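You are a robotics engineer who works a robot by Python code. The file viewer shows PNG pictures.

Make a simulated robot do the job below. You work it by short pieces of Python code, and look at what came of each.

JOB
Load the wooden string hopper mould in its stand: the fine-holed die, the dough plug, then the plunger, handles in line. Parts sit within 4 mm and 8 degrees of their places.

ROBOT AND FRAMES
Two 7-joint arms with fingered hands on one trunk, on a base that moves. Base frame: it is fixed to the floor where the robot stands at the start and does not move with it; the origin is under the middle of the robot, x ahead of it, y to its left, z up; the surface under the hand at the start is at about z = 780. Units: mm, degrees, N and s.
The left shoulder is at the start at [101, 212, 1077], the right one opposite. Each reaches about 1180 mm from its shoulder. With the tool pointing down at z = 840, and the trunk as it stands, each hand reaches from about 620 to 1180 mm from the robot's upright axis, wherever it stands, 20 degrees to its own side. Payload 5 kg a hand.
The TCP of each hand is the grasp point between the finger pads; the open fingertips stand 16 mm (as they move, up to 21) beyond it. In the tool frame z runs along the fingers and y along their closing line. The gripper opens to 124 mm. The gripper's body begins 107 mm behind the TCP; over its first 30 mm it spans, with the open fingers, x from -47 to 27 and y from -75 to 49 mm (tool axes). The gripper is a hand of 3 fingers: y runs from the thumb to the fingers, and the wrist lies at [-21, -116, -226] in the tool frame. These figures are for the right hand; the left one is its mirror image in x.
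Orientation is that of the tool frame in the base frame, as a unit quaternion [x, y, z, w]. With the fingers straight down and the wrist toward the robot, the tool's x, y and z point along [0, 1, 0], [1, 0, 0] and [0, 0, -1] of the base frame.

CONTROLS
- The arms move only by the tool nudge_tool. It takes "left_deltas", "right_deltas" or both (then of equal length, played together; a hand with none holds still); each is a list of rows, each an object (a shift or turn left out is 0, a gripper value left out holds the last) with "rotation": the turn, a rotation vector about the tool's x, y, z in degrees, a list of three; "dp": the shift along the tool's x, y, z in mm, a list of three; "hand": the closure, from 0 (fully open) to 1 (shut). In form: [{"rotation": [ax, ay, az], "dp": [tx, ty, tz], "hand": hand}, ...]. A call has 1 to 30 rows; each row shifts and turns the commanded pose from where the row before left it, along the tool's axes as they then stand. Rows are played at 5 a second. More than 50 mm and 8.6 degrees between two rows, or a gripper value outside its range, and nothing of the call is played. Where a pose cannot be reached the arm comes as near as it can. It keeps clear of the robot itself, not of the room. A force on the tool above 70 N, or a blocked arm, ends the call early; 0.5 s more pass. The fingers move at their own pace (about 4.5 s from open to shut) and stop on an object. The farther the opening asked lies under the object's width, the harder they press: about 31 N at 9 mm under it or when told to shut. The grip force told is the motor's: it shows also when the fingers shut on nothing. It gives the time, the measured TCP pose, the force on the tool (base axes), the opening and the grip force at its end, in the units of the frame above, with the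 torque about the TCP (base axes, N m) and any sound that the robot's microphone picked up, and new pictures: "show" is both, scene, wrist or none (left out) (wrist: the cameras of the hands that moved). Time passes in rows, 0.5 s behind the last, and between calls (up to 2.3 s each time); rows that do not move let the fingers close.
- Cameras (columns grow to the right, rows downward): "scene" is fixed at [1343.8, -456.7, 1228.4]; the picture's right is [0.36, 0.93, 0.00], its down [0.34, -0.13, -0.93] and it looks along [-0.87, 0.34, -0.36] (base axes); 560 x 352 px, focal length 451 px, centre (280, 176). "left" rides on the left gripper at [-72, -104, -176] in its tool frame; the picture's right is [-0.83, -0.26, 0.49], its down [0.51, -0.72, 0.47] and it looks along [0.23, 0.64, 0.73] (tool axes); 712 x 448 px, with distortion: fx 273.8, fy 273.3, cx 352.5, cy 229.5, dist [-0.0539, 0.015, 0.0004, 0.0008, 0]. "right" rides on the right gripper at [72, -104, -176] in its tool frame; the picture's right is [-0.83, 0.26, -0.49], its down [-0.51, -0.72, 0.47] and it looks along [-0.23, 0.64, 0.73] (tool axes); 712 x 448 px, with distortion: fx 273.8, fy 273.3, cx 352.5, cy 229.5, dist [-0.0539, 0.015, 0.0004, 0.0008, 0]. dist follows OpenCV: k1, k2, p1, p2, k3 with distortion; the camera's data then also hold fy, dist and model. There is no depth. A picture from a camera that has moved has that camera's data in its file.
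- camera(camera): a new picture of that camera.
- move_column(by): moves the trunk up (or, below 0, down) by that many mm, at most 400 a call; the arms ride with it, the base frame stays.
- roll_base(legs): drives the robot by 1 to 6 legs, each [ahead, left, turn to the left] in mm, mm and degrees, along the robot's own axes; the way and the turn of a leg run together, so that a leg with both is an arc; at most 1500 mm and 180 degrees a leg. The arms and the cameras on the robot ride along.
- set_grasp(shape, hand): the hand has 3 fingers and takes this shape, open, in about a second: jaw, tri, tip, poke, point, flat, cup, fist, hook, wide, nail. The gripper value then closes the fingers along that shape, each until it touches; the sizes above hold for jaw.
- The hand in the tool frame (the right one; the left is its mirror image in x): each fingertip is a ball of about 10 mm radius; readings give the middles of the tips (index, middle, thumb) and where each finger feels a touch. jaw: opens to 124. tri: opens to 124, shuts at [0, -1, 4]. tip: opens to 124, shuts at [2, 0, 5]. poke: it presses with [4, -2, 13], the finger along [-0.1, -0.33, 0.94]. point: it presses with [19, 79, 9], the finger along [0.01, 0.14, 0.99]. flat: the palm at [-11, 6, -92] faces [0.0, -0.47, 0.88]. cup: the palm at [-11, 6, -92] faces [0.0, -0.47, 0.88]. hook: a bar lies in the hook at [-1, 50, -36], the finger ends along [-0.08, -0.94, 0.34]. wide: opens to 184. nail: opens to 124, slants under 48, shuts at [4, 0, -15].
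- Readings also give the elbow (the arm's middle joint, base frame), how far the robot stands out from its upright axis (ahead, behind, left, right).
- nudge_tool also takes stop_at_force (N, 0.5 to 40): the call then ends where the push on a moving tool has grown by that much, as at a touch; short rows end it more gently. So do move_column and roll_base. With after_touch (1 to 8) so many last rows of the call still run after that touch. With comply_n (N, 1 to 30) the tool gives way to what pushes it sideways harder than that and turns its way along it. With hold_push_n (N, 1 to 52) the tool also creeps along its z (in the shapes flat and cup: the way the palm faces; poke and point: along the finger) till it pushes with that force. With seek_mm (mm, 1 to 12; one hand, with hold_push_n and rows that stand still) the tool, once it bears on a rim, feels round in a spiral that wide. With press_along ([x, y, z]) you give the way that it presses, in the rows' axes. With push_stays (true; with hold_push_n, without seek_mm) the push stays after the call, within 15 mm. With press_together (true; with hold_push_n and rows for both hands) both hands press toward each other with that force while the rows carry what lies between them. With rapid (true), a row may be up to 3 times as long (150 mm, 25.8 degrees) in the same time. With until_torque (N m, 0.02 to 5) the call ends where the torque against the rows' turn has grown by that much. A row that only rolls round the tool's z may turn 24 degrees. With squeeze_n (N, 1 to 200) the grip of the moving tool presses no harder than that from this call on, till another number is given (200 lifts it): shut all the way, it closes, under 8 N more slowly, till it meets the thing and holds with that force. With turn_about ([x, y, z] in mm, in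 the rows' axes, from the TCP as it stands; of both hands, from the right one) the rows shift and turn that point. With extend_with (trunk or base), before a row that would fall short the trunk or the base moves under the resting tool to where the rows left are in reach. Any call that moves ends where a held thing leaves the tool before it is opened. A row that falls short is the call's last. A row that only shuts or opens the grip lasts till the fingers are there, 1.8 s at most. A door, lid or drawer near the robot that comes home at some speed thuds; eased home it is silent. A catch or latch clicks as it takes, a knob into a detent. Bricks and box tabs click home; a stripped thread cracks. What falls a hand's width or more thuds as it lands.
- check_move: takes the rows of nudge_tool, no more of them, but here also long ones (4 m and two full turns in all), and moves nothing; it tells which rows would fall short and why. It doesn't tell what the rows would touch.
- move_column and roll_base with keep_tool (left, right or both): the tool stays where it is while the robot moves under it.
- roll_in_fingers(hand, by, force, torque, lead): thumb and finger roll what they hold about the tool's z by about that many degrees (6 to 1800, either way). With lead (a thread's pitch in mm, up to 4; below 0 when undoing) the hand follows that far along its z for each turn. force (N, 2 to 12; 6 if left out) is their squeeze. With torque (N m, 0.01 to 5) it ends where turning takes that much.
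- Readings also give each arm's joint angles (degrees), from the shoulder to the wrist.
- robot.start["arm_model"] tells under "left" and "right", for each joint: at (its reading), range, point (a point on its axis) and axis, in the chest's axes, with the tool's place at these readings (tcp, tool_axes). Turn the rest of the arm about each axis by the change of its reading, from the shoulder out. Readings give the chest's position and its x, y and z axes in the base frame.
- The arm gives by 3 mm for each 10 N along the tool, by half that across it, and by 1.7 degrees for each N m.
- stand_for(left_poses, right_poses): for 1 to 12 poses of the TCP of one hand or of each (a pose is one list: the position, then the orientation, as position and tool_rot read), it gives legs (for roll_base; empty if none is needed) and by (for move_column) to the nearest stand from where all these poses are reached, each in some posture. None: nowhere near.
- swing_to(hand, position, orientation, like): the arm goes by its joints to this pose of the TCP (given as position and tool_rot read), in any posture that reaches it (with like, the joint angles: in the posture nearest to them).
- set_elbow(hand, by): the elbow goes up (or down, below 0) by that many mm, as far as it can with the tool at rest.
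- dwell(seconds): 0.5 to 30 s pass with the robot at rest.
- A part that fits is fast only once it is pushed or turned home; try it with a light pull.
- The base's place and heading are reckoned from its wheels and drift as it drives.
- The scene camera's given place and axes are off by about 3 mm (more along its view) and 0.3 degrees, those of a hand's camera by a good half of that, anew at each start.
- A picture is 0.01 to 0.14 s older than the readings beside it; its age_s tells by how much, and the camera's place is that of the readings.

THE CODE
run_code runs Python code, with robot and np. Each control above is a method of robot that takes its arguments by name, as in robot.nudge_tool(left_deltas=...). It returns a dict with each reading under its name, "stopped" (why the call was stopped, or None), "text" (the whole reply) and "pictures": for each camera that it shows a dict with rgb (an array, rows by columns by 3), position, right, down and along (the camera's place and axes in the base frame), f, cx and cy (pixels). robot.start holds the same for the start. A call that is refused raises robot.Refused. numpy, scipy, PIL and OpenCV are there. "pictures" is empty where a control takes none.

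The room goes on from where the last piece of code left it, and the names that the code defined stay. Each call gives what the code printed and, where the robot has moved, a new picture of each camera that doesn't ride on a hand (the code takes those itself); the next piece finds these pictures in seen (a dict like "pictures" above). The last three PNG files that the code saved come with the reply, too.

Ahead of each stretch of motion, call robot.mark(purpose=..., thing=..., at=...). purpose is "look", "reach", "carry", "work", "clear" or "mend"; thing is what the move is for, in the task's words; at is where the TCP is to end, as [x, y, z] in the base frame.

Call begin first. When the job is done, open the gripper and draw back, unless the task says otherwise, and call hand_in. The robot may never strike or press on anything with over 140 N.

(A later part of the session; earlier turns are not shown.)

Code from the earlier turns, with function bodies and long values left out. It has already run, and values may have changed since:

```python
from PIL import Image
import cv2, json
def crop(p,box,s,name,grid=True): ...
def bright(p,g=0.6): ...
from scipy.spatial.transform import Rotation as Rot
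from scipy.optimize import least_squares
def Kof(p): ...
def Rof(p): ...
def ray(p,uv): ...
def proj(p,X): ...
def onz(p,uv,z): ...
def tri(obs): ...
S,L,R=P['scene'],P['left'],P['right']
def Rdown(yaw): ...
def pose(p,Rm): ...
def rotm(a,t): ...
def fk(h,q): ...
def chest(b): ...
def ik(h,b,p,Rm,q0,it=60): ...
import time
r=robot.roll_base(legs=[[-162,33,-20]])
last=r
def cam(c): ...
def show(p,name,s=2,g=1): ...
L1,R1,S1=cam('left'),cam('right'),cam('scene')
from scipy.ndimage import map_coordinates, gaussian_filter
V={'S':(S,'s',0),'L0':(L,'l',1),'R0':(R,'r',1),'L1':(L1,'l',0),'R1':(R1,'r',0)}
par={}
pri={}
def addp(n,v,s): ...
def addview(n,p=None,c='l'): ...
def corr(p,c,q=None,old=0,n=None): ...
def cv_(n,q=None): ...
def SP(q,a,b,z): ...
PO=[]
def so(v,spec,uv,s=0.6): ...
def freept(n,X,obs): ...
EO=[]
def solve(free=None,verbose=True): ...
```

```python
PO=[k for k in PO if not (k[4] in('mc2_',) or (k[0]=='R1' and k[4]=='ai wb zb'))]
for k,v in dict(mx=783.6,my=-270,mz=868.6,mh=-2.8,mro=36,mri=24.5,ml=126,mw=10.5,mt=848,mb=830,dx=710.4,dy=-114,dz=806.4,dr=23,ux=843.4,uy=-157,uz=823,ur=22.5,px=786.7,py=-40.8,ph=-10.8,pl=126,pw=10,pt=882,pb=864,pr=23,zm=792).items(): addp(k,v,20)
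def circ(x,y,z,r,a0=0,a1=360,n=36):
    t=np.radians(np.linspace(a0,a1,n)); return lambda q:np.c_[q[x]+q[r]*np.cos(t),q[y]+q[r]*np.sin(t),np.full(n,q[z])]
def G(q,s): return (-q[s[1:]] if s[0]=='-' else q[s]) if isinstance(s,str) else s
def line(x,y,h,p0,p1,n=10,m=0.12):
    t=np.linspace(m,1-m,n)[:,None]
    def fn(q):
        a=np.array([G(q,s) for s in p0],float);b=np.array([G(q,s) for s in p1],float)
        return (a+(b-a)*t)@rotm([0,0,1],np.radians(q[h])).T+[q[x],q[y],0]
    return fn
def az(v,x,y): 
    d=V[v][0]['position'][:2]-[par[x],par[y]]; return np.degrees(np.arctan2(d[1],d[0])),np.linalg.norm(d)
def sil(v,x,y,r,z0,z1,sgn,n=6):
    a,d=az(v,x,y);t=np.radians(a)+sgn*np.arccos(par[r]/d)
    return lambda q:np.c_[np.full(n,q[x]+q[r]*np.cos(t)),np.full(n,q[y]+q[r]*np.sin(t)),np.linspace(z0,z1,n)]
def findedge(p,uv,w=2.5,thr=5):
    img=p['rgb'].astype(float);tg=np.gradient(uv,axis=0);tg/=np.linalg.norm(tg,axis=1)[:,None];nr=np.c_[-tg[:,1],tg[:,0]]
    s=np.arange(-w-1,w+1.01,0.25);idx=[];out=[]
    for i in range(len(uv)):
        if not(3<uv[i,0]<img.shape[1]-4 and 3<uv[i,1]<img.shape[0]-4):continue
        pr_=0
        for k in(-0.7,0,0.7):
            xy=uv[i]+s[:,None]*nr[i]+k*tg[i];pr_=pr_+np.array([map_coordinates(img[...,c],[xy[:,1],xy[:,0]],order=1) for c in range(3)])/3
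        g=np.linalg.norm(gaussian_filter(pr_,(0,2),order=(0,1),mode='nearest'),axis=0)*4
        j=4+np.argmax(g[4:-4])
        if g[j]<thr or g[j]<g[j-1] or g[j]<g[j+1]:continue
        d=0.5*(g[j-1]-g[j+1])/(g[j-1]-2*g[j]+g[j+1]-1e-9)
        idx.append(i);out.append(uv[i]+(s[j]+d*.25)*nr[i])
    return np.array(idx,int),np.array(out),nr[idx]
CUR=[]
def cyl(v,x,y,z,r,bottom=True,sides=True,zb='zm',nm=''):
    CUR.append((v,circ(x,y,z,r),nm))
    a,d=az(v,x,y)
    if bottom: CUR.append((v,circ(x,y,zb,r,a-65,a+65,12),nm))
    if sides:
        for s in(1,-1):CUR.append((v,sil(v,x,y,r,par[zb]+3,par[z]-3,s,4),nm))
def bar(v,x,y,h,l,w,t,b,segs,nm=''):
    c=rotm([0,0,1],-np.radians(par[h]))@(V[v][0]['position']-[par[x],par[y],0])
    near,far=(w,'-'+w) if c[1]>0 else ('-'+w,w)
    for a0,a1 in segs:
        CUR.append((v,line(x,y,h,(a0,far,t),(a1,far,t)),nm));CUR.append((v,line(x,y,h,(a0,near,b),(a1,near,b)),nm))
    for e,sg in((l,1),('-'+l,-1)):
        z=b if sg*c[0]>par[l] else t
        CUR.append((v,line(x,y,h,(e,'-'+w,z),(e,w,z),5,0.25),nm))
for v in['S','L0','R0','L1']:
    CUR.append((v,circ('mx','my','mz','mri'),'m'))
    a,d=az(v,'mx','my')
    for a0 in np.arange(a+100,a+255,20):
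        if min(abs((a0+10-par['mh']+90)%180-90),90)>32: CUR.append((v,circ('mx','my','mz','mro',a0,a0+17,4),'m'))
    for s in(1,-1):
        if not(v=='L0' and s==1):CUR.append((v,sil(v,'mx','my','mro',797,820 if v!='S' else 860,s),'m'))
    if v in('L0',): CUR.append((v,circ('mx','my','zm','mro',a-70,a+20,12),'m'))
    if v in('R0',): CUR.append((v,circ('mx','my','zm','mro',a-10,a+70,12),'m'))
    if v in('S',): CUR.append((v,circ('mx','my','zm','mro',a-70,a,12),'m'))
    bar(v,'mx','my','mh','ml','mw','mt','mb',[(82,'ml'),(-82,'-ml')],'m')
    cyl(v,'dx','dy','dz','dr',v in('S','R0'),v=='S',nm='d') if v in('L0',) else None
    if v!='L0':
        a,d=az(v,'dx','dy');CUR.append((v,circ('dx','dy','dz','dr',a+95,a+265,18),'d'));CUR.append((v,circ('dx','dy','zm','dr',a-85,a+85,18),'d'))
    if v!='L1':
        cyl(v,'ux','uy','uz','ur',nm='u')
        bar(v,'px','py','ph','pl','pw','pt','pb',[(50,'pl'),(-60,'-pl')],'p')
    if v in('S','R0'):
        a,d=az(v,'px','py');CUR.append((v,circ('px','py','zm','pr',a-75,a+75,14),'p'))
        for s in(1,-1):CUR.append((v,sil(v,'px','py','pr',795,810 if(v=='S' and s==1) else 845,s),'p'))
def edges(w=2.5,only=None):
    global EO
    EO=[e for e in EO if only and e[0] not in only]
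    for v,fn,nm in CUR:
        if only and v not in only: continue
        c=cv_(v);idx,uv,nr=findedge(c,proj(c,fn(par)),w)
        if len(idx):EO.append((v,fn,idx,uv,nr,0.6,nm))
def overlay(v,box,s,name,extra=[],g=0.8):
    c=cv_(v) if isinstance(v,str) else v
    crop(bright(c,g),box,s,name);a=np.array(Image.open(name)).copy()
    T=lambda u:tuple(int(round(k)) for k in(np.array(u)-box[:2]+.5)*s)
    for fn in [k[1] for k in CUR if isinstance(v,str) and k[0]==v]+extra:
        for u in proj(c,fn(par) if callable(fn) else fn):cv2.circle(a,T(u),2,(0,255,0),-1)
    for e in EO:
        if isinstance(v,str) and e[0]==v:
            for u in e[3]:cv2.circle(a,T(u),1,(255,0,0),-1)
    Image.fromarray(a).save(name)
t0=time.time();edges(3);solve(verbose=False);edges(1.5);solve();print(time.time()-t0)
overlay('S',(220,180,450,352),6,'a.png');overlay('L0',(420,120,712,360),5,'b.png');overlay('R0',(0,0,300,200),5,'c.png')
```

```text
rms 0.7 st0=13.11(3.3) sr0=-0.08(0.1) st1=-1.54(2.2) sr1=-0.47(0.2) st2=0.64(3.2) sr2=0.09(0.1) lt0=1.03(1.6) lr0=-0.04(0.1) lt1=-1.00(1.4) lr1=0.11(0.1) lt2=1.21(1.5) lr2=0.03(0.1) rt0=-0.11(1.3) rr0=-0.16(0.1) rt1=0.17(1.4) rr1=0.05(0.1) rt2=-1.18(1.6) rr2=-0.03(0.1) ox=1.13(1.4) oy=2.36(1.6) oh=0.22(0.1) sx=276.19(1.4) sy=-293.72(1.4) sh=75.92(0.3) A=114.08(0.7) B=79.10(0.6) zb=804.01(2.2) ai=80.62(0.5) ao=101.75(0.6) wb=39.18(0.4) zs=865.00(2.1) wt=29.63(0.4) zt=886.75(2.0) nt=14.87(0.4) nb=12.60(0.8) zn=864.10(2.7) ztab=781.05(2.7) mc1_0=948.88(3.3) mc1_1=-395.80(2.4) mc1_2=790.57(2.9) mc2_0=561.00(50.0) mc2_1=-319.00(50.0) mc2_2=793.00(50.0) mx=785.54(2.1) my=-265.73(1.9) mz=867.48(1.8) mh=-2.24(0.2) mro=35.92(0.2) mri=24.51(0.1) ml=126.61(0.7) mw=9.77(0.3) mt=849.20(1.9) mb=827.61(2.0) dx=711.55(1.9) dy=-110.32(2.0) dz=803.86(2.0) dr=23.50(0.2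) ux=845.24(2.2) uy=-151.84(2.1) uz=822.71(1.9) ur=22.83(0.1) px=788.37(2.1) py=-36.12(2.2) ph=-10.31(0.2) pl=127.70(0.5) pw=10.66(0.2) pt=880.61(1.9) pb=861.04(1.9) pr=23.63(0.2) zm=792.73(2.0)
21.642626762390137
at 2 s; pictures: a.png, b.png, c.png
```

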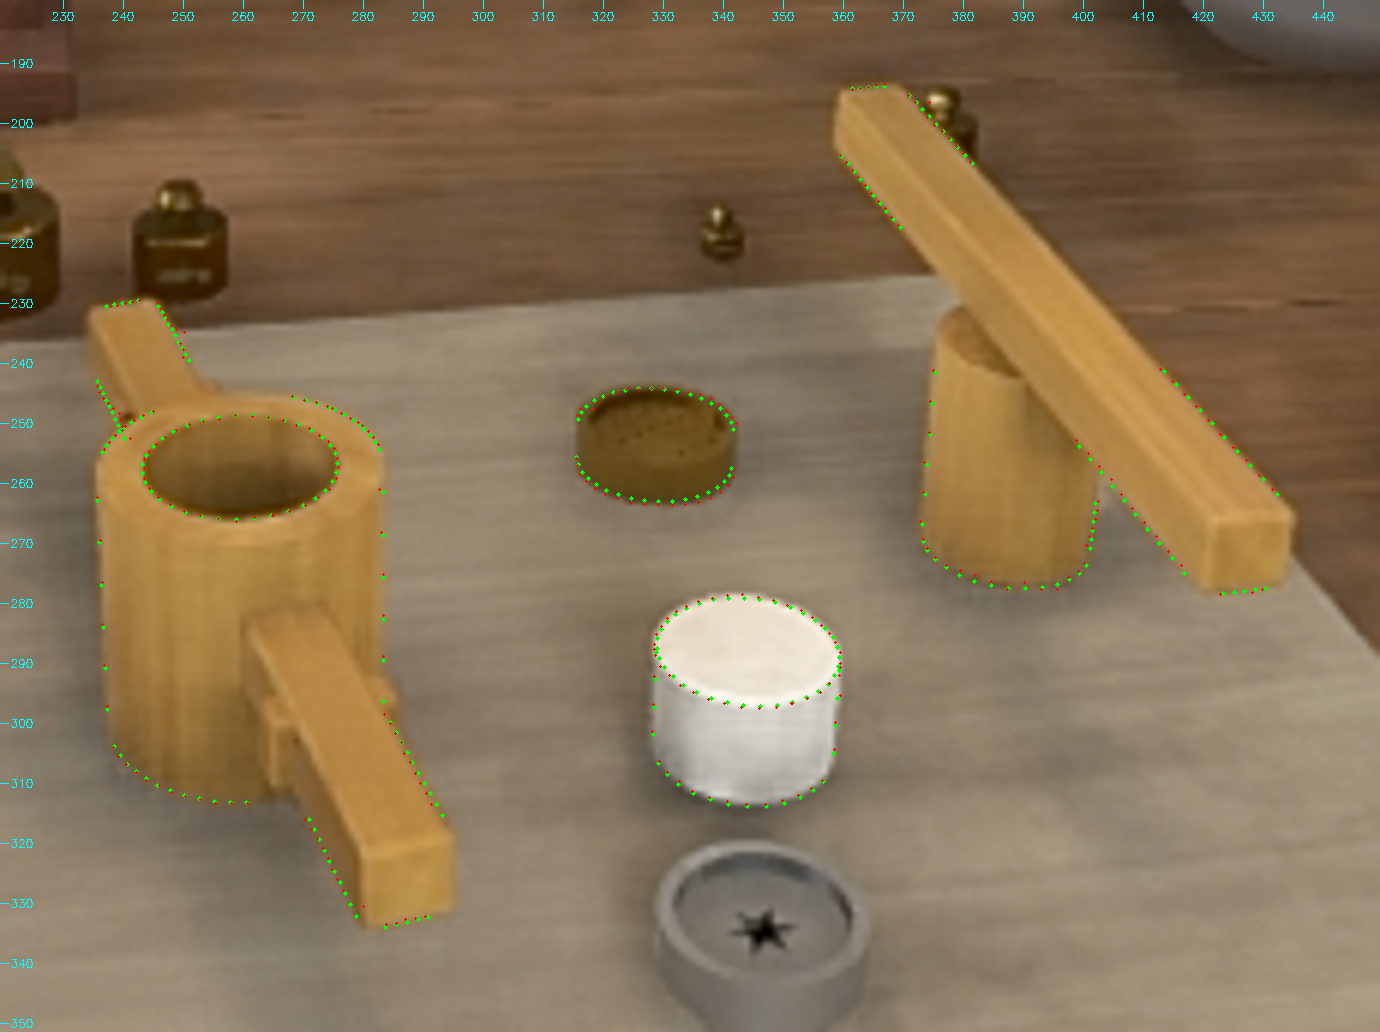

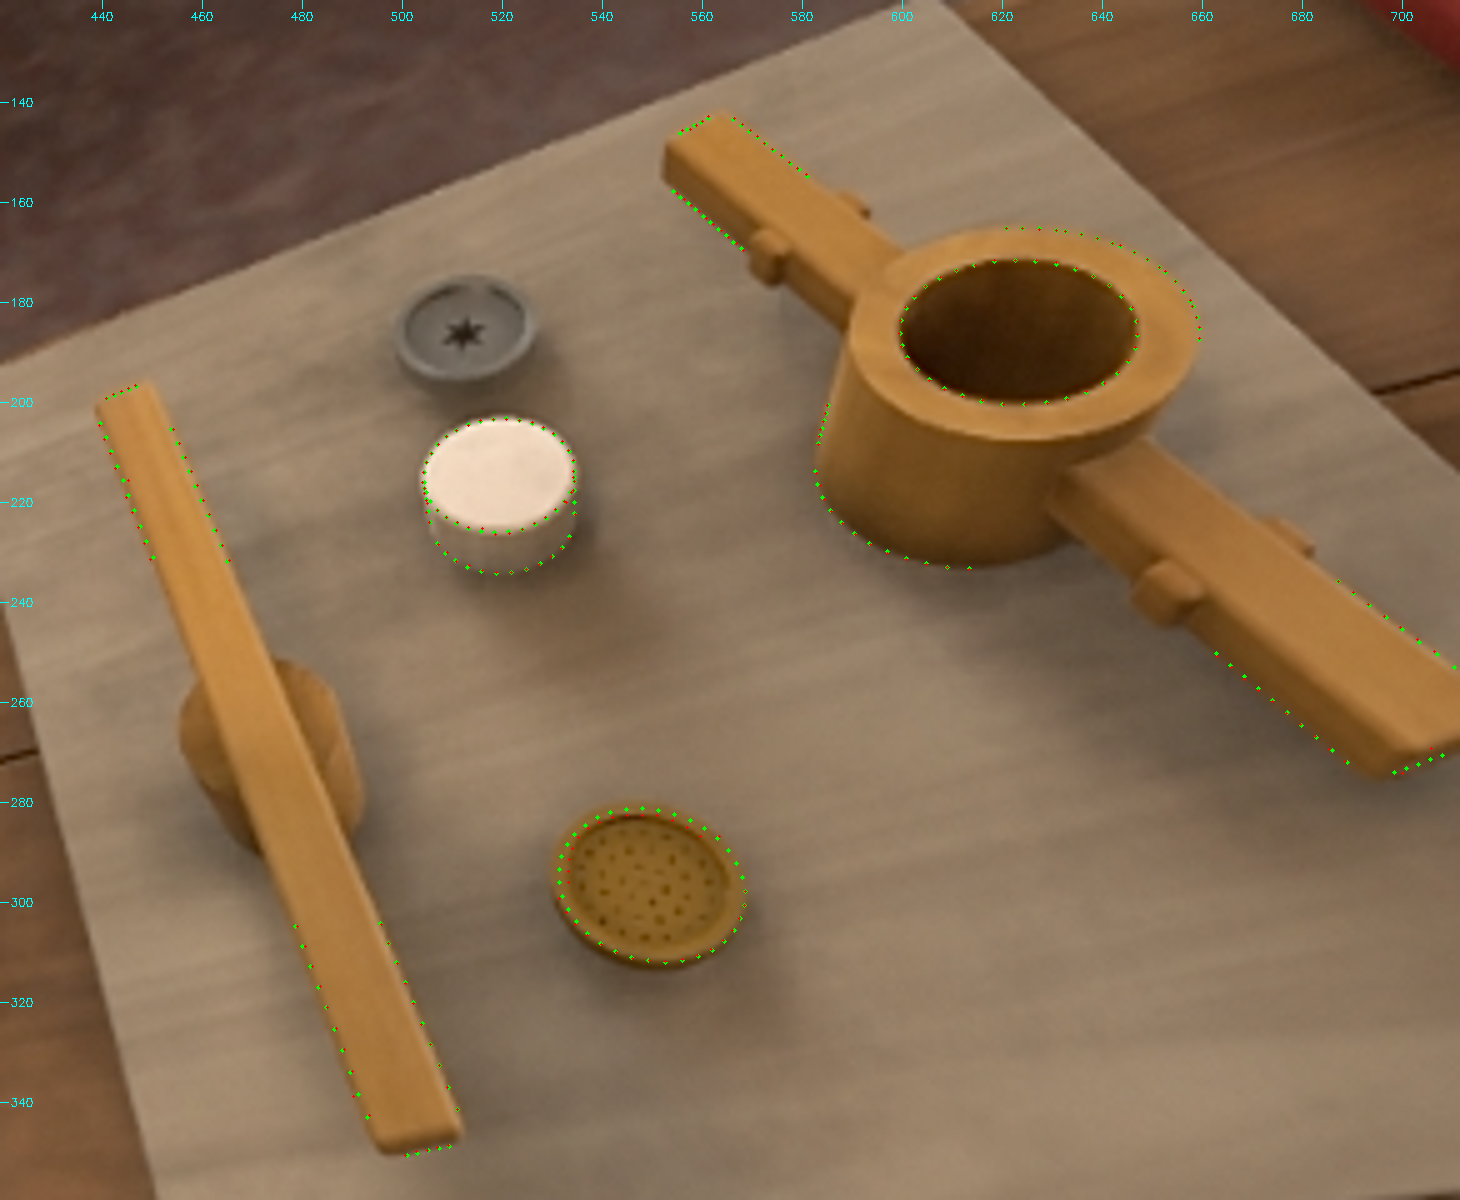

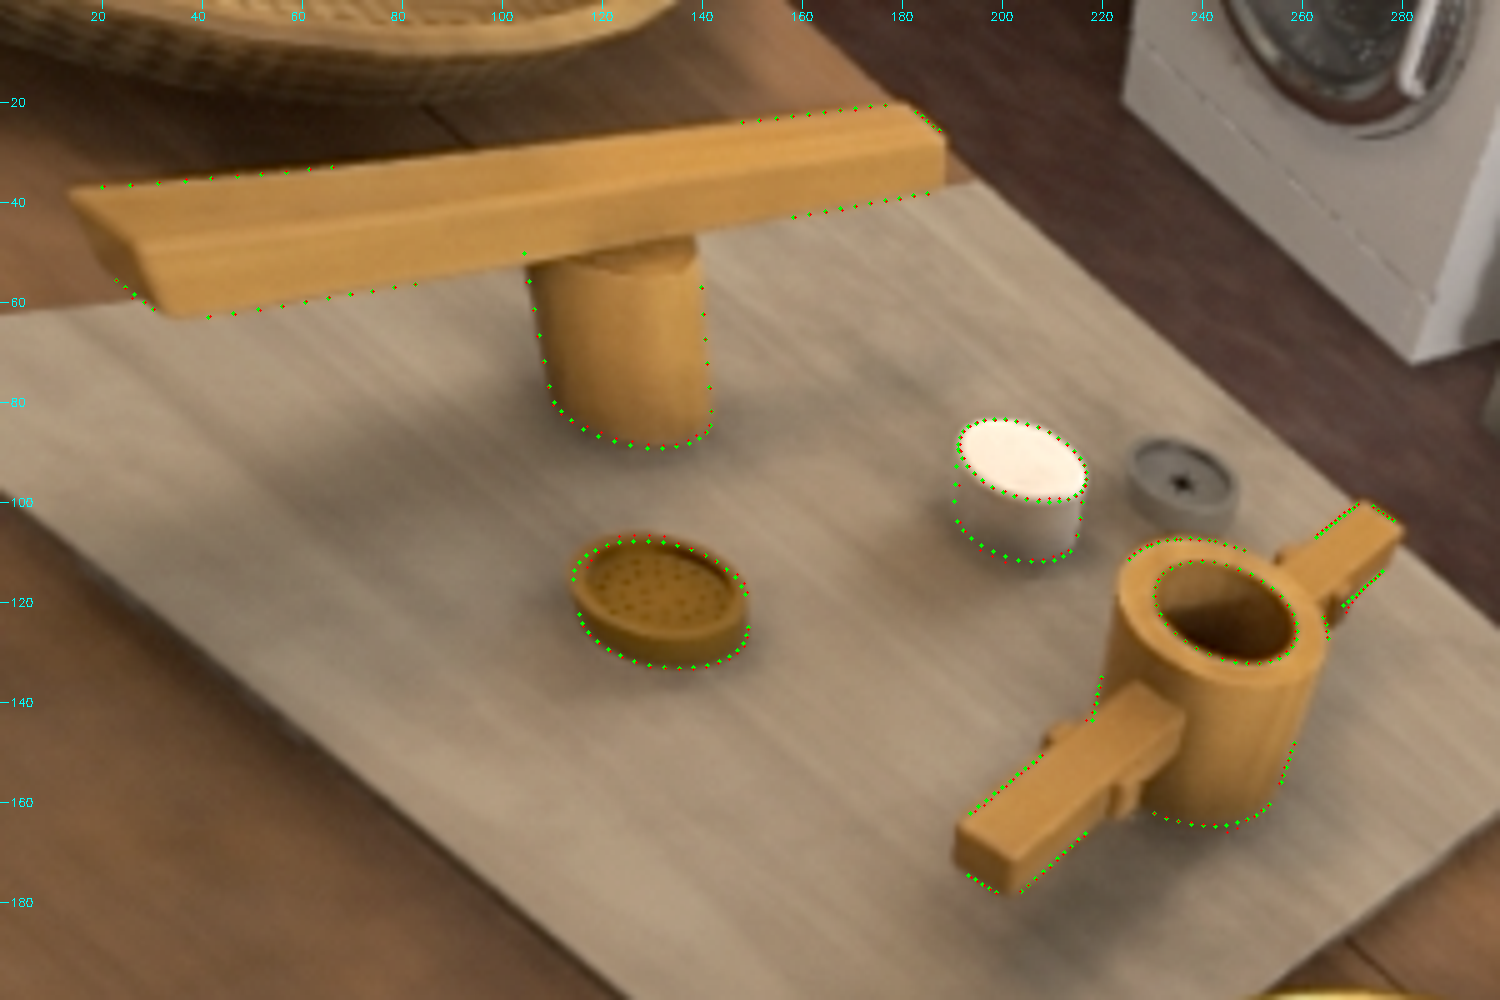

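```python
from scipy.spatial.transform import Slerp
from scipy.interpolate import CubicSpline
from scipy.ndimage import gaussian_filter1d
def cur(h='left'): return np.array(last[h+'_position'],float),Rot.from_quat(last[h+'_tool_rot']).as_matrix()
def rows_from(poses,p0,R0,hands=None):
    rows=[]
    for i,(p,Rm) in enumerate(poses):
        r={'dp':[float(v) for v in R0.T@(p-p0)],'rotation':[float(v) for v in np.degrees(Rot.from_matrix(R0.T@Rm).as_rotvec())]}
        if hands is not None and hands[i] is not None:r['hand']=float(hands[i])
        rows.append(r);p0,R0=p,Rm
    return rows
def plan(wps,v=42,w=7,hand=None,smooth=18,hand_from=0):
    p0,R0=cur();Ps=np.array([p0]+[np.array(k[0],float) for k in wps]);Rs=Rot.from_matrix([R0]+[k[1] for k in wps])
    d=np.maximum(np.linalg.norm(np.diff(Ps,axis=0),axis=1)/v,np.degrees((Rs[:-1].inv()*Rs[1:]).magnitude())/w)+1e-6
    s=np.r_[0,np.cumsum(d)];g=np.linspace(0,s[-1],600)
    X=np.c_[[np.interp(g,s,Ps[:,i]) for i in range(3)]].T
    W=(Rs[0].inv()*Slerp(s,Rs)(g)).as_rotvec();Y=np.c_[X,W]
    if len(wps)>1 and smooth:
        Yp=np.r_[2*Y[0]-Y[:0:-1],Y,2*Y[-1]-Y[-2::-1]];Y=gaussian_filter1d(Yp,smooth/v/(g[1]-g[0]),axis=0)[599:1199]
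    n=int(np.ceil(s[-1]))+2;vel=np.minimum(1,np.minimum(np.arange(1,n+1),np.arange(n,0,-1))/3.);u=np.cumsum(vel)/vel.sum()*s[-1]
    Z=np.c_[[np.interp(u,g,Y[:,i]) for i in range(6)]].T
    poses=[(z[:3],R0@Rot.from_rotvec(z[3:]).as_matrix()) for z in Z]
    return rows_from(poses,p0,R0,[hand if i>=hand_from else None for i in range(n)]),poses
def rep(r,full=False):
    global last;last=r
    p,Rm=cur()
    print('t',r['t'],'stopped',r['stopped'],'pos',p,'yaw',np.degrees(np.arctan2(Rm[1,1],Rm[0,1])).round(2),'z',Rm[:,2].round(4).tolist(),'F',r['left_contact_force'],'T',r['left_ft_torque'],'w',r['left_grip_width'],'gf',r['left_grip_force'],'\n tips',r['left_fingertips'],'q',r['left_joint angles'],'el',r['left_elbow'])
    for l in r['text'].split('\n'):
        if full or l.split(':')[0] not in robot.start: print('  |',l)
def go(rows,**k): rep(robot.nudge_tool(left_deltas=rows,**k))
Rg=Rdown(par['mh']-90)
rows,poses=plan([((770,-257,985),Rdown(par['mh']-86)),((par['mx'],par['my'],925),Rg)],hand=0.17)
c=robot.check_move(left_deltas=rows);print(len(rows),c['text'])
```

```text
14 every row is in reach
left fingertips at the last pose, as now bent (base frame): [[774.0, -336.0, 922.0], [799.0, -338.0, 921.0], [788.0, -193.0, 924.0]]
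at 2 s; pictures: scene
```

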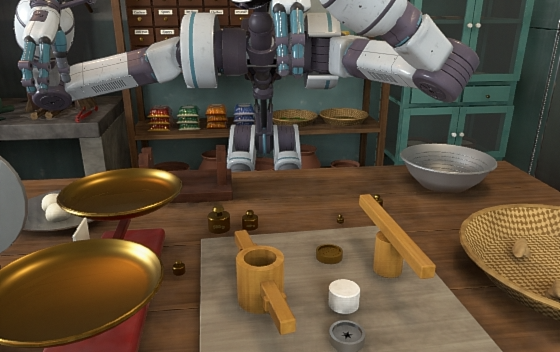

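```python
robot.mark(purpose='reach',thing='string hopper mould',at=[par['mx'],par['my'],860])
go(rows)
L2=cam('left');addview('L2',L2);st2=last
show(L2,'a.png')
overlay('L2',(300,150,620,448),4,'b.png',extra=[circ('mx','my','mz','mri'),circ('mx','my','mz','mro'),line('mx','my','mh',('-ml','mw','mt'),('ml','mw','mt'),30,0),line('mx','my','mh',('-ml','-mw','mt'),('ml','-mw','mt'),30,0)])
```

```text
t 5.3 stopped None pos [ 785.9 -265.7  924.8] yaw -92.18 z [-0.0001, -0.004, -1.0] F [0.1, -0.8, -0.1] T [-0.02, 0.03, 0.01] w 102.0 gf 0.2 
 tips [[-7.0, 60.9, 4.7], [14.8, 61.1, 5.1], [-0.3, -61.9, 3.7]] q [120.2, 11.1, -55.5, 41.6, 87.1, -80.6, -46.7] el [480.4, 124.4, 1044.6]
  | left joints allow a turn about the tool's z of: [10.0, -150.0]
at 5 s; pictures: scene, a.png, b.png
```

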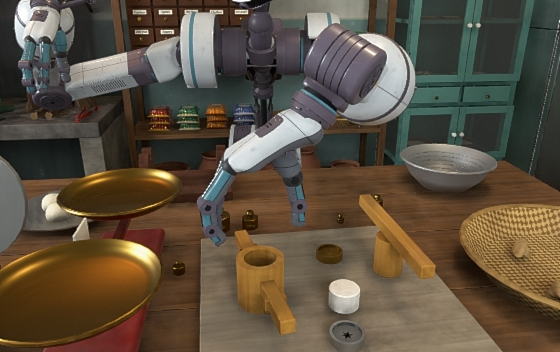

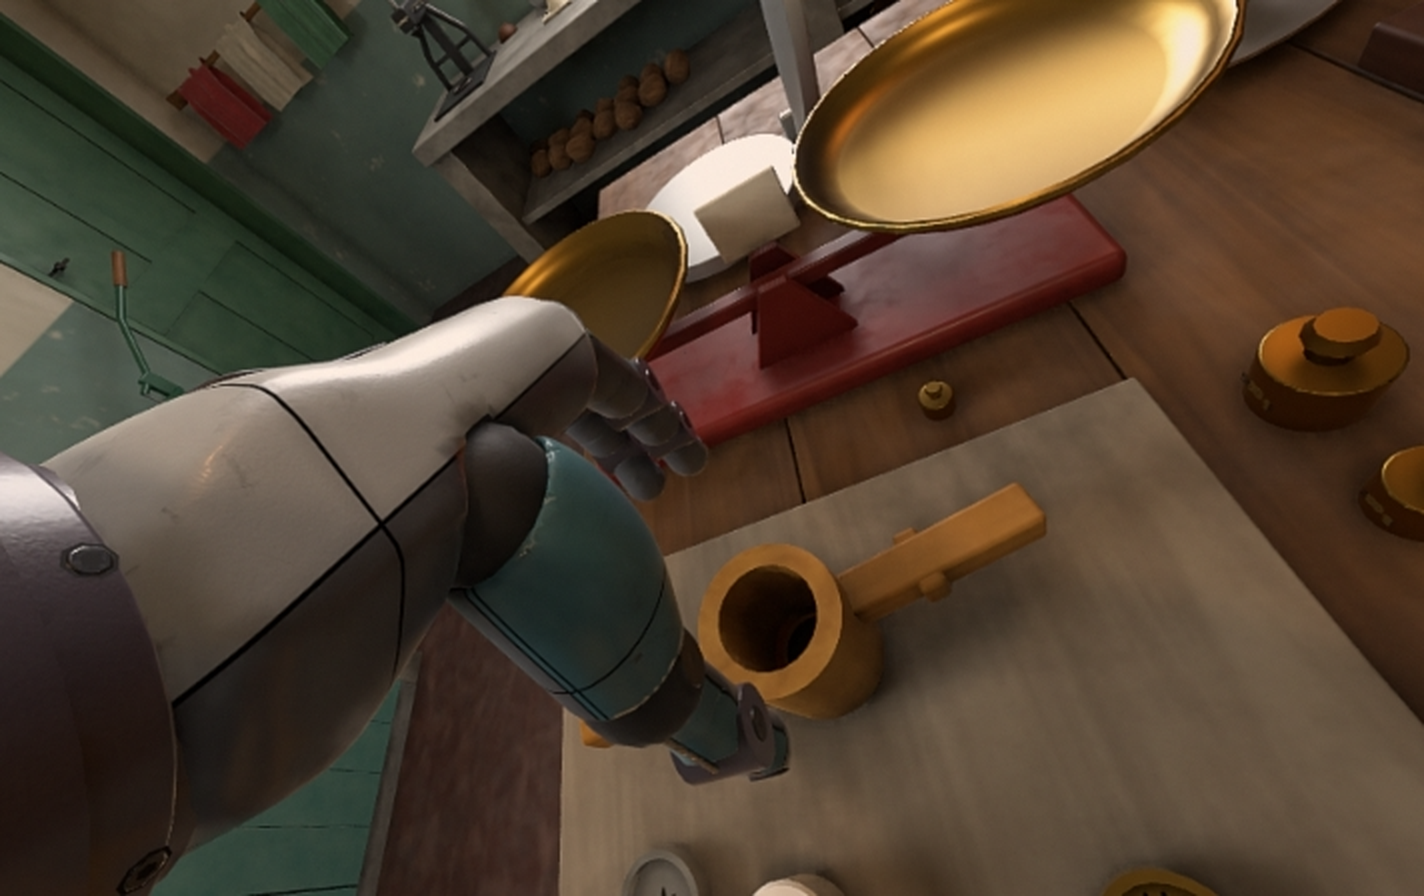

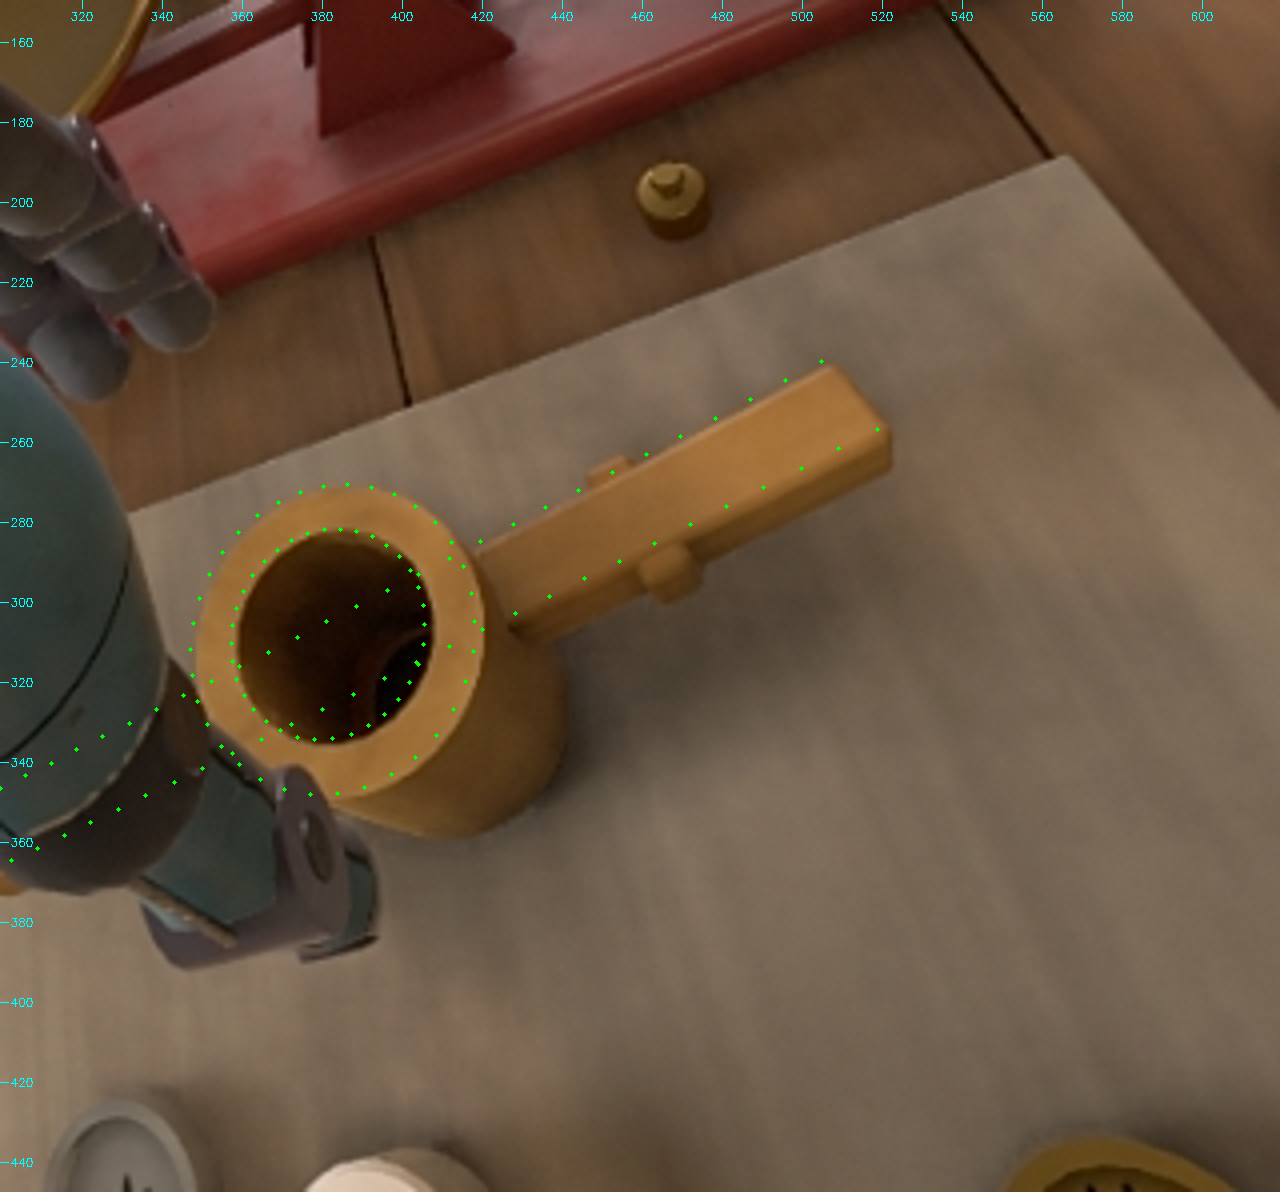

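```python
v='L2'
CUR.append((v,circ('mx','my','mz','mri'),'m'));CUR.append((v,circ('mx','my','mz','mro',-140,10,20),'m'));CUR.append((v,circ('mx','my','zm','mro',60,170,14),'m'))
CUR.append((v,line('mx','my','mh',(-82,'-mw','mt'),('-ml','-mw','mt')),'m'));CUR.append((v,line('mx','my','mh',(-82,'mw','mb'),('-ml','mw','mb')),'m'));CUR.append((v,line('mx','my','mh',('-ml','-mw','mt'),('-ml','mw','mt'),5,.25),'m'))
CUR.append((v,circ('dx','dy','zm','dr',-140,-50,10),'d'))
freept('mc2_',(561,-319,793),[('L2',(566,188.3)),('L1',(511.3,256))])
CUR=[k for k in CUR if not(k[0]=='L0' and k[2]=='d')]
edges(3,['L2']);solve(verbose=False);edges(1.5);solve()
c=cv_('L2')
def tom(X): return rotm([0,0,1],-np.radians(par['mh']))@(X-[par['mx'],par['my'],0])
for uv in [(445.5,268),(454.5,262.7),(462.5,295.5),(473,290.5),(468.5,285)]: print(tom(onz(c,uv,par['mt']-3)))
for uv in [(465,300.3),(475,295)]: print(tom(onz(c,uv,par['mb']+3)))
crop(bright(L2,0.45),(340,230,540,370),7,'a.png')
```

```text
rms 0.56 st0=14.62(2.3) sr0=-0.17(0.1) st1=-3.20(2.0) sr1=-0.47(0.1) st2=1.66(2.2) sr2=0.08(0.1) lt0=-0.06(1.0) lr0=-0.03(0.1) lt1=-0.26(1.1) lr1=0.12(0.1) lt2=1.78(1.4) lr2=-0.04(0.1) rt0=-0.83(1.3) rr0=-0.13(0.1) rt1=-0.65(1.3) rr1=0.02(0.1) rt2=-0.72(1.3) rr2=-0.04(0.1) ox=0.38(1.2) oy=2.40(1.5) oh=0.27(0.1) sx=276.93(0.9) sy=-292.58(0.9) sh=75.99(0.3) A=114.06(0.6) B=79.09(0.6) zb=803.93(2.0) ai=80.63(0.5) ao=101.76(0.5) wb=39.15(0.4) zs=864.87(1.9) wt=29.62(0.4) zt=886.55(1.8) nt=14.87(0.4) nb=12.64(0.8) zn=863.89(2.5) ztab=780.99(2.4) mc1_0=948.82(2.3) mc1_1=-393.99(1.7) mc1_2=790.97(2.6) mc2_0=560.49(1.1) mc2_1=-313.34(1.2) mc2_2=789.31(2.6) mx=785.36(0.9) my=-264.04(1.0) mz=867.80(1.6) mh=-2.19(0.1) mro=35.90(0.1) mri=24.56(0.1) ml=126.47(0.5) mw=10.06(0.2) mt=849.17(1.7) mb=828.21(1.7) dx=712.03(0.9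) dy=-108.40(1.0) dz=803.67(1.8) dr=24.13(0.2) ux=844.91(1.1) uy=-150.09(1.1) uz=822.92(1.7) ur=22.86(0.1) px=788.09(1.1) py=-34.43(1.1) ph=-10.22(0.2) pl=127.80(0.5) pw=10.69(0.2) pt=880.60(1.7) pb=861.16(1.7) pr=23.69(0.2) zm=793.09(1.7)
[-66.87 -15.97 846.17]
[-76.66 -16.46 846.17]
[-67.59  14.84 846.17]
[-77.63  15.03 846.17]
[-76.82   8.83 846.17]
[-67.09  14.74 831.21]
[-77.36  14.44 831.21]
at 5 s; pictures: a.png
```

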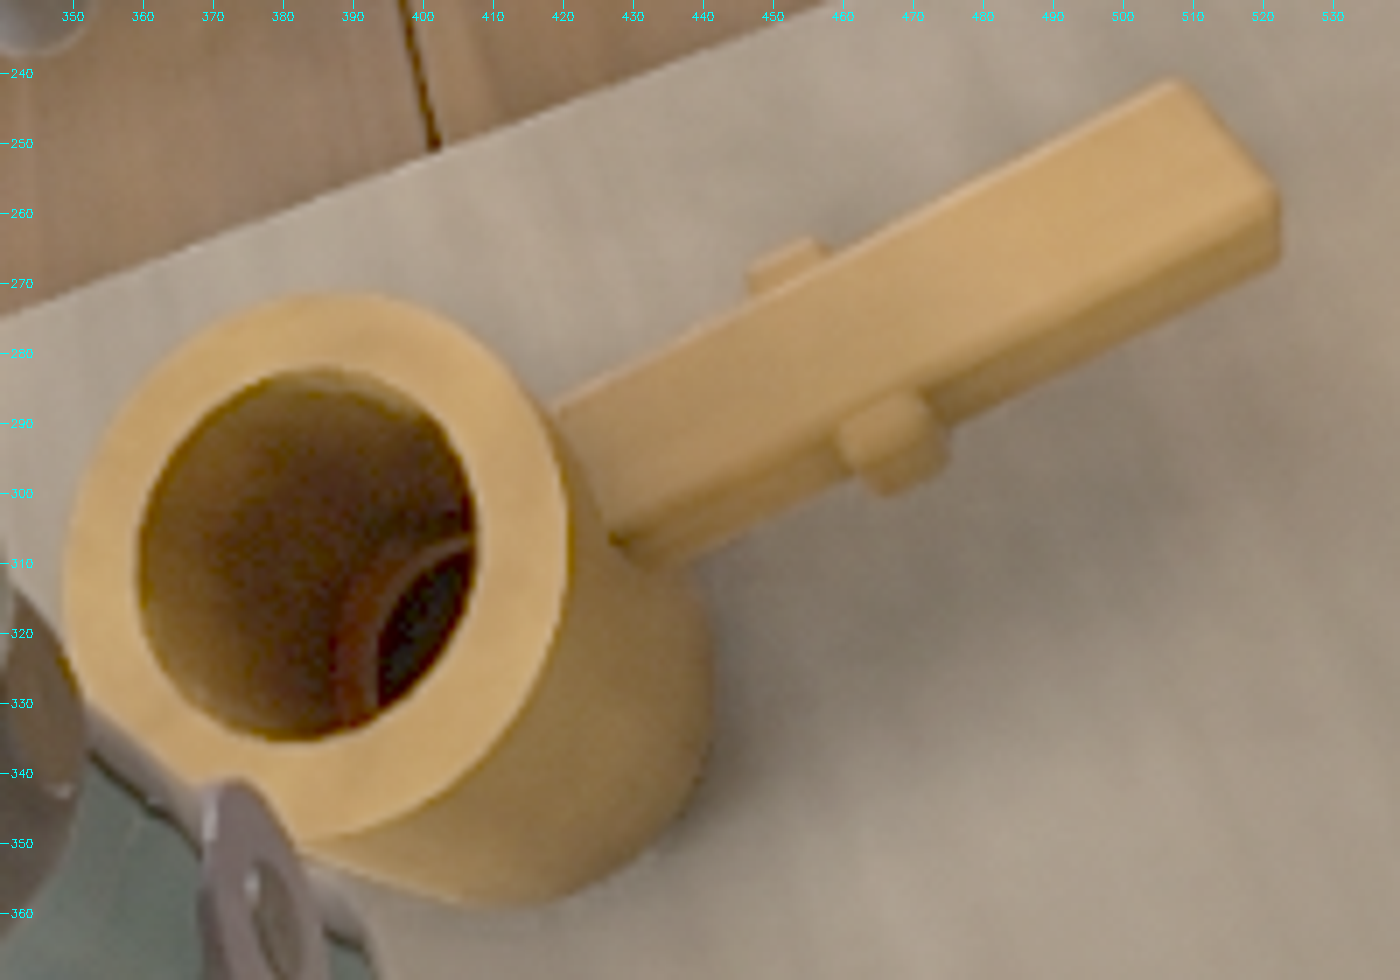

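```python
Rg=Rdown(par['mh']-90)
pg=np.array([par['mx'],par['my'],857])-Rg@[1.8,-0.4,0]
rows,_=plan([(pg,Rg)],v=25)
go(rows+[{'hand':0.40},{'hand':0.52},{},{}],squeeze_n=22)
L3=cam('left');st3=last
ME=[circ('mx','my','mz','mri'),circ('mx','my','mz','mro'),line('mx','my','mh',('-ml','mw','mt'),('ml','mw','mt'),30,0),line('mx','my','mh',('-ml','-mw','mt'),('ml','-mw','mt'),30,0)]
overlay(corr(L3,'l'),(280,130,600,428),4,'a.png',extra=ME)
crop(cam('scene'),(170,170,350,352),6,'b.png')
```

```text
t 9.0 stopped None pos [ 783.  -262.7  858.4] yaw -92.18 z [-0.0001, -0.004, -1.0] F [0.4, 0.5, -0.8] T [0.0, -0.01, 0.0] w 59.7 gf 0.0 
 tips [[-7.6, 38.6, 4.6], [14.8, 39.7, 5.8], [0.0, -41.4, 4.3]] q [115.0, 12.2, -55.1, 44.4, 85.3, -77.4, -47.4] el [479.3, 137.1, 1003.0]
  | left_mean force: [0.12, -0.13, -0.23]
  | right_mean force: [-0.14, 0.02, 0.1]
  | left joints allow a turn about the tool's z of: [20.0, -160.0]
at 9 s; pictures: scene, a.png, b.png
```

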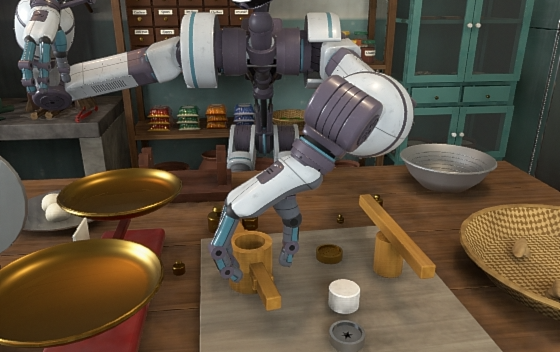

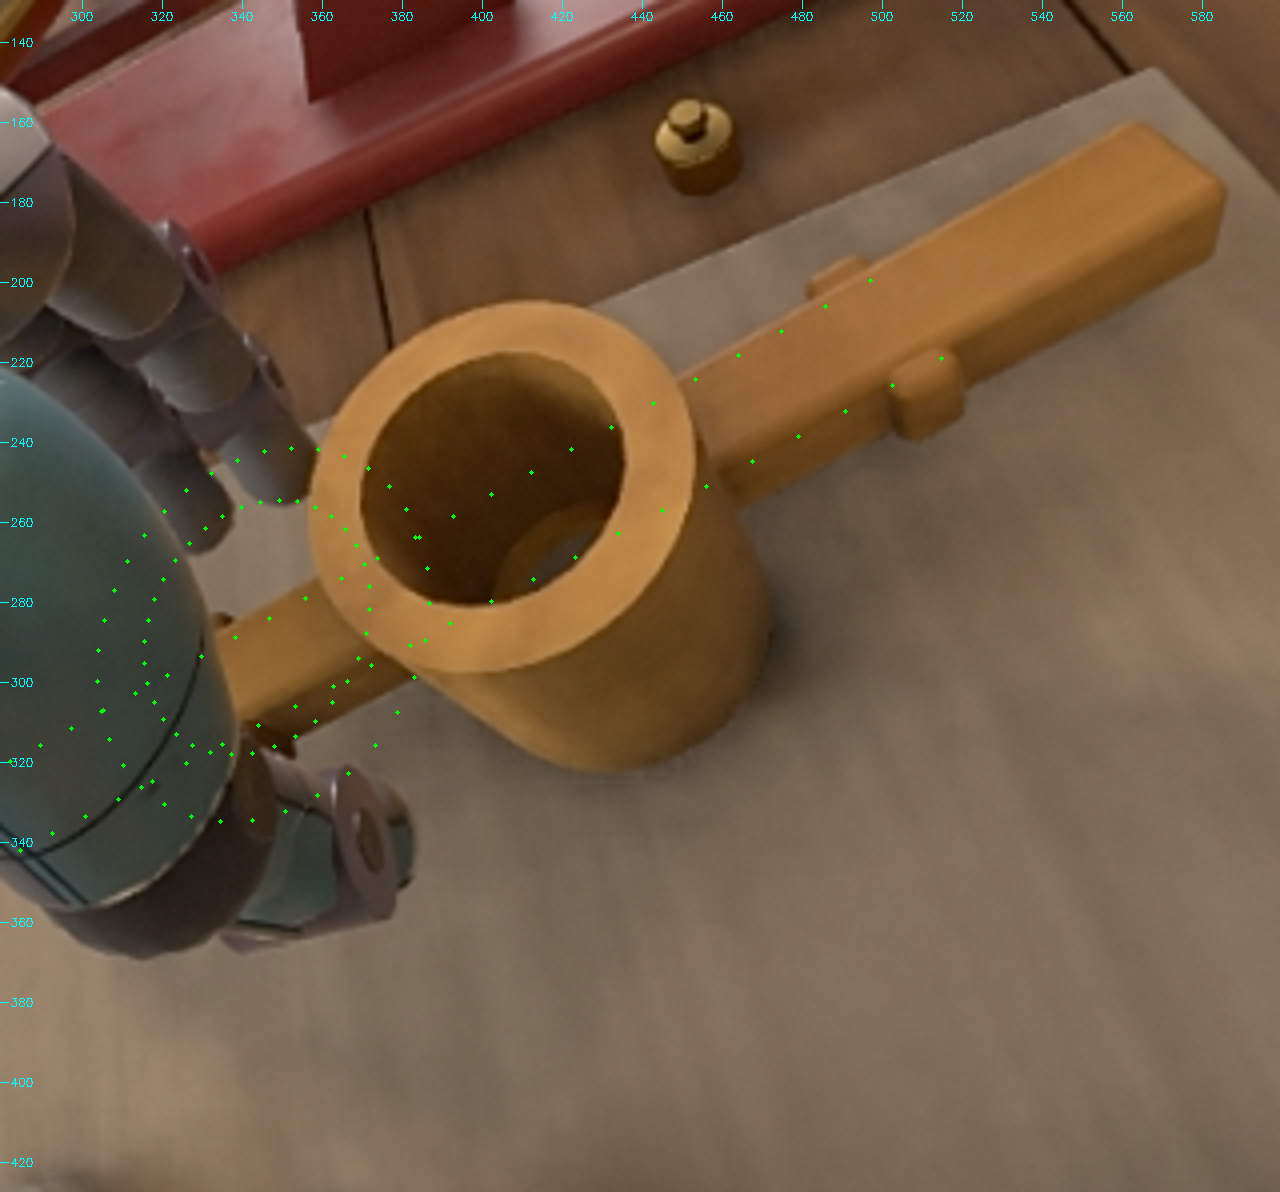

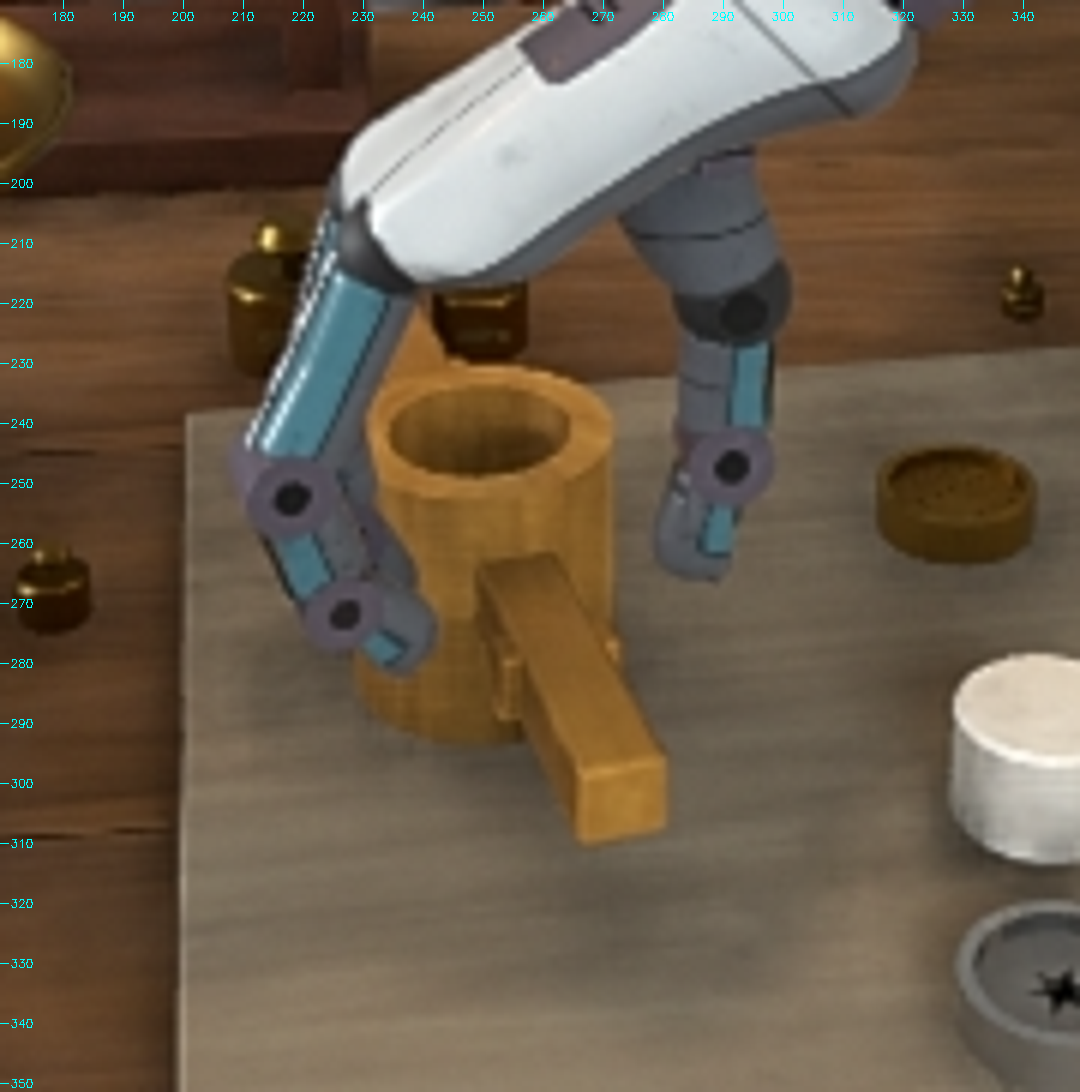

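```python
print(last['text'])
S3=cam('scene');addview('L3',L3)
print(tri([(corr(S3,'s',n='S'),(249.3,241)),(cv_('L3'),(402.5,249))]))
print(onz(cv_('L3'),(402.5,249),par['mz']),onz(cv_('L3'),(575,168),par['mt']))
p,Rm=cur();tips=p+np.array(last['left_fingertips'])@Rm.T;print(tips)
overlay(corr(S3,'s',n='S'),(190,190,320,320),8,'b.png',extra=[tips])
overlay(cv_('L3'),(280,180,480,380),5,'a.png',extra=[tips])
```

```text
t: 9.0
left_position: [783.0, -262.7, 858.4]
left_tool_rot: [1.0, -0.019, 0.0, 0.002]
left_contact_force: [0.4, 0.5, -0.8]
left_mean force: [0.12, -0.13, -0.23]
left_ft_torque: [0.0, -0.01, 0.0]
left_grip_width: 59.7
left_grip_force: 0.0
left_shape: jaw
left_fingertips: [[-7.6, 38.6, 4.6], [14.8, 39.7, 5.8], [0.0, -41.4, 4.3]]
left_joint angles: [115.0, 12.2, -55.1, 44.4, 85.3, -77.4, -47.4]
left_elbow: [479.3, 137.1, 1003.0]
right_position: [144.4, -564.5, 1046.4]
right_tool_rot: [0.818, 0.575, 0.0, 0.0]
right_contact_force: [-0.5, 0.1, 0.6]
right_mean force: [-0.14, 0.02, 0.1]
right_ft_torque: [0.0, 0.04, 0.03]
right_grip_width: 123.9
right_grip_force: 0.0
right_shape: jaw
right_fingertips: [[8.9, 71.5, 4.6], [-16.6, 72.5, 4.2], [-0.7, -71.9, 2.6]]
right_joint angles: [27.7, 73.4, 52.1, 130.7, 84.4, -101.1, 27.6]
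right_elbow: [-281.1, -612.8, 965.9]
left joints allow a turn about the tool's z of: [20.0, -160.0]
trunk travel left (down, up): [-265.0, 298.0]
robot x, y, heading: [-154.3, 60.9, -19.8]
stands out: [1043.0, 298.0, 379.0, 764.0]
chest position: [-74.8, 32.5, 1089.0]
chest axes: [[0.7551, -0.2718, -0.5966], [0.3387, 0.9409, 0.0], [0.5613, -0.2021, 0.8025]]
(array([ 733.3, -263.8,  867.5]), [array([0.1, 0.1]), array([-0. , -0.2])])
[ 733.32 -263.41  867.8 ] [ 608.22 -258.7   849.17]
[[ 773.94 -301.    853.95]
 [ 796.28 -302.96  852.76]
 [ 784.57 -221.35  853.93]]
at 9 s; pictures: b.png, a.png
```

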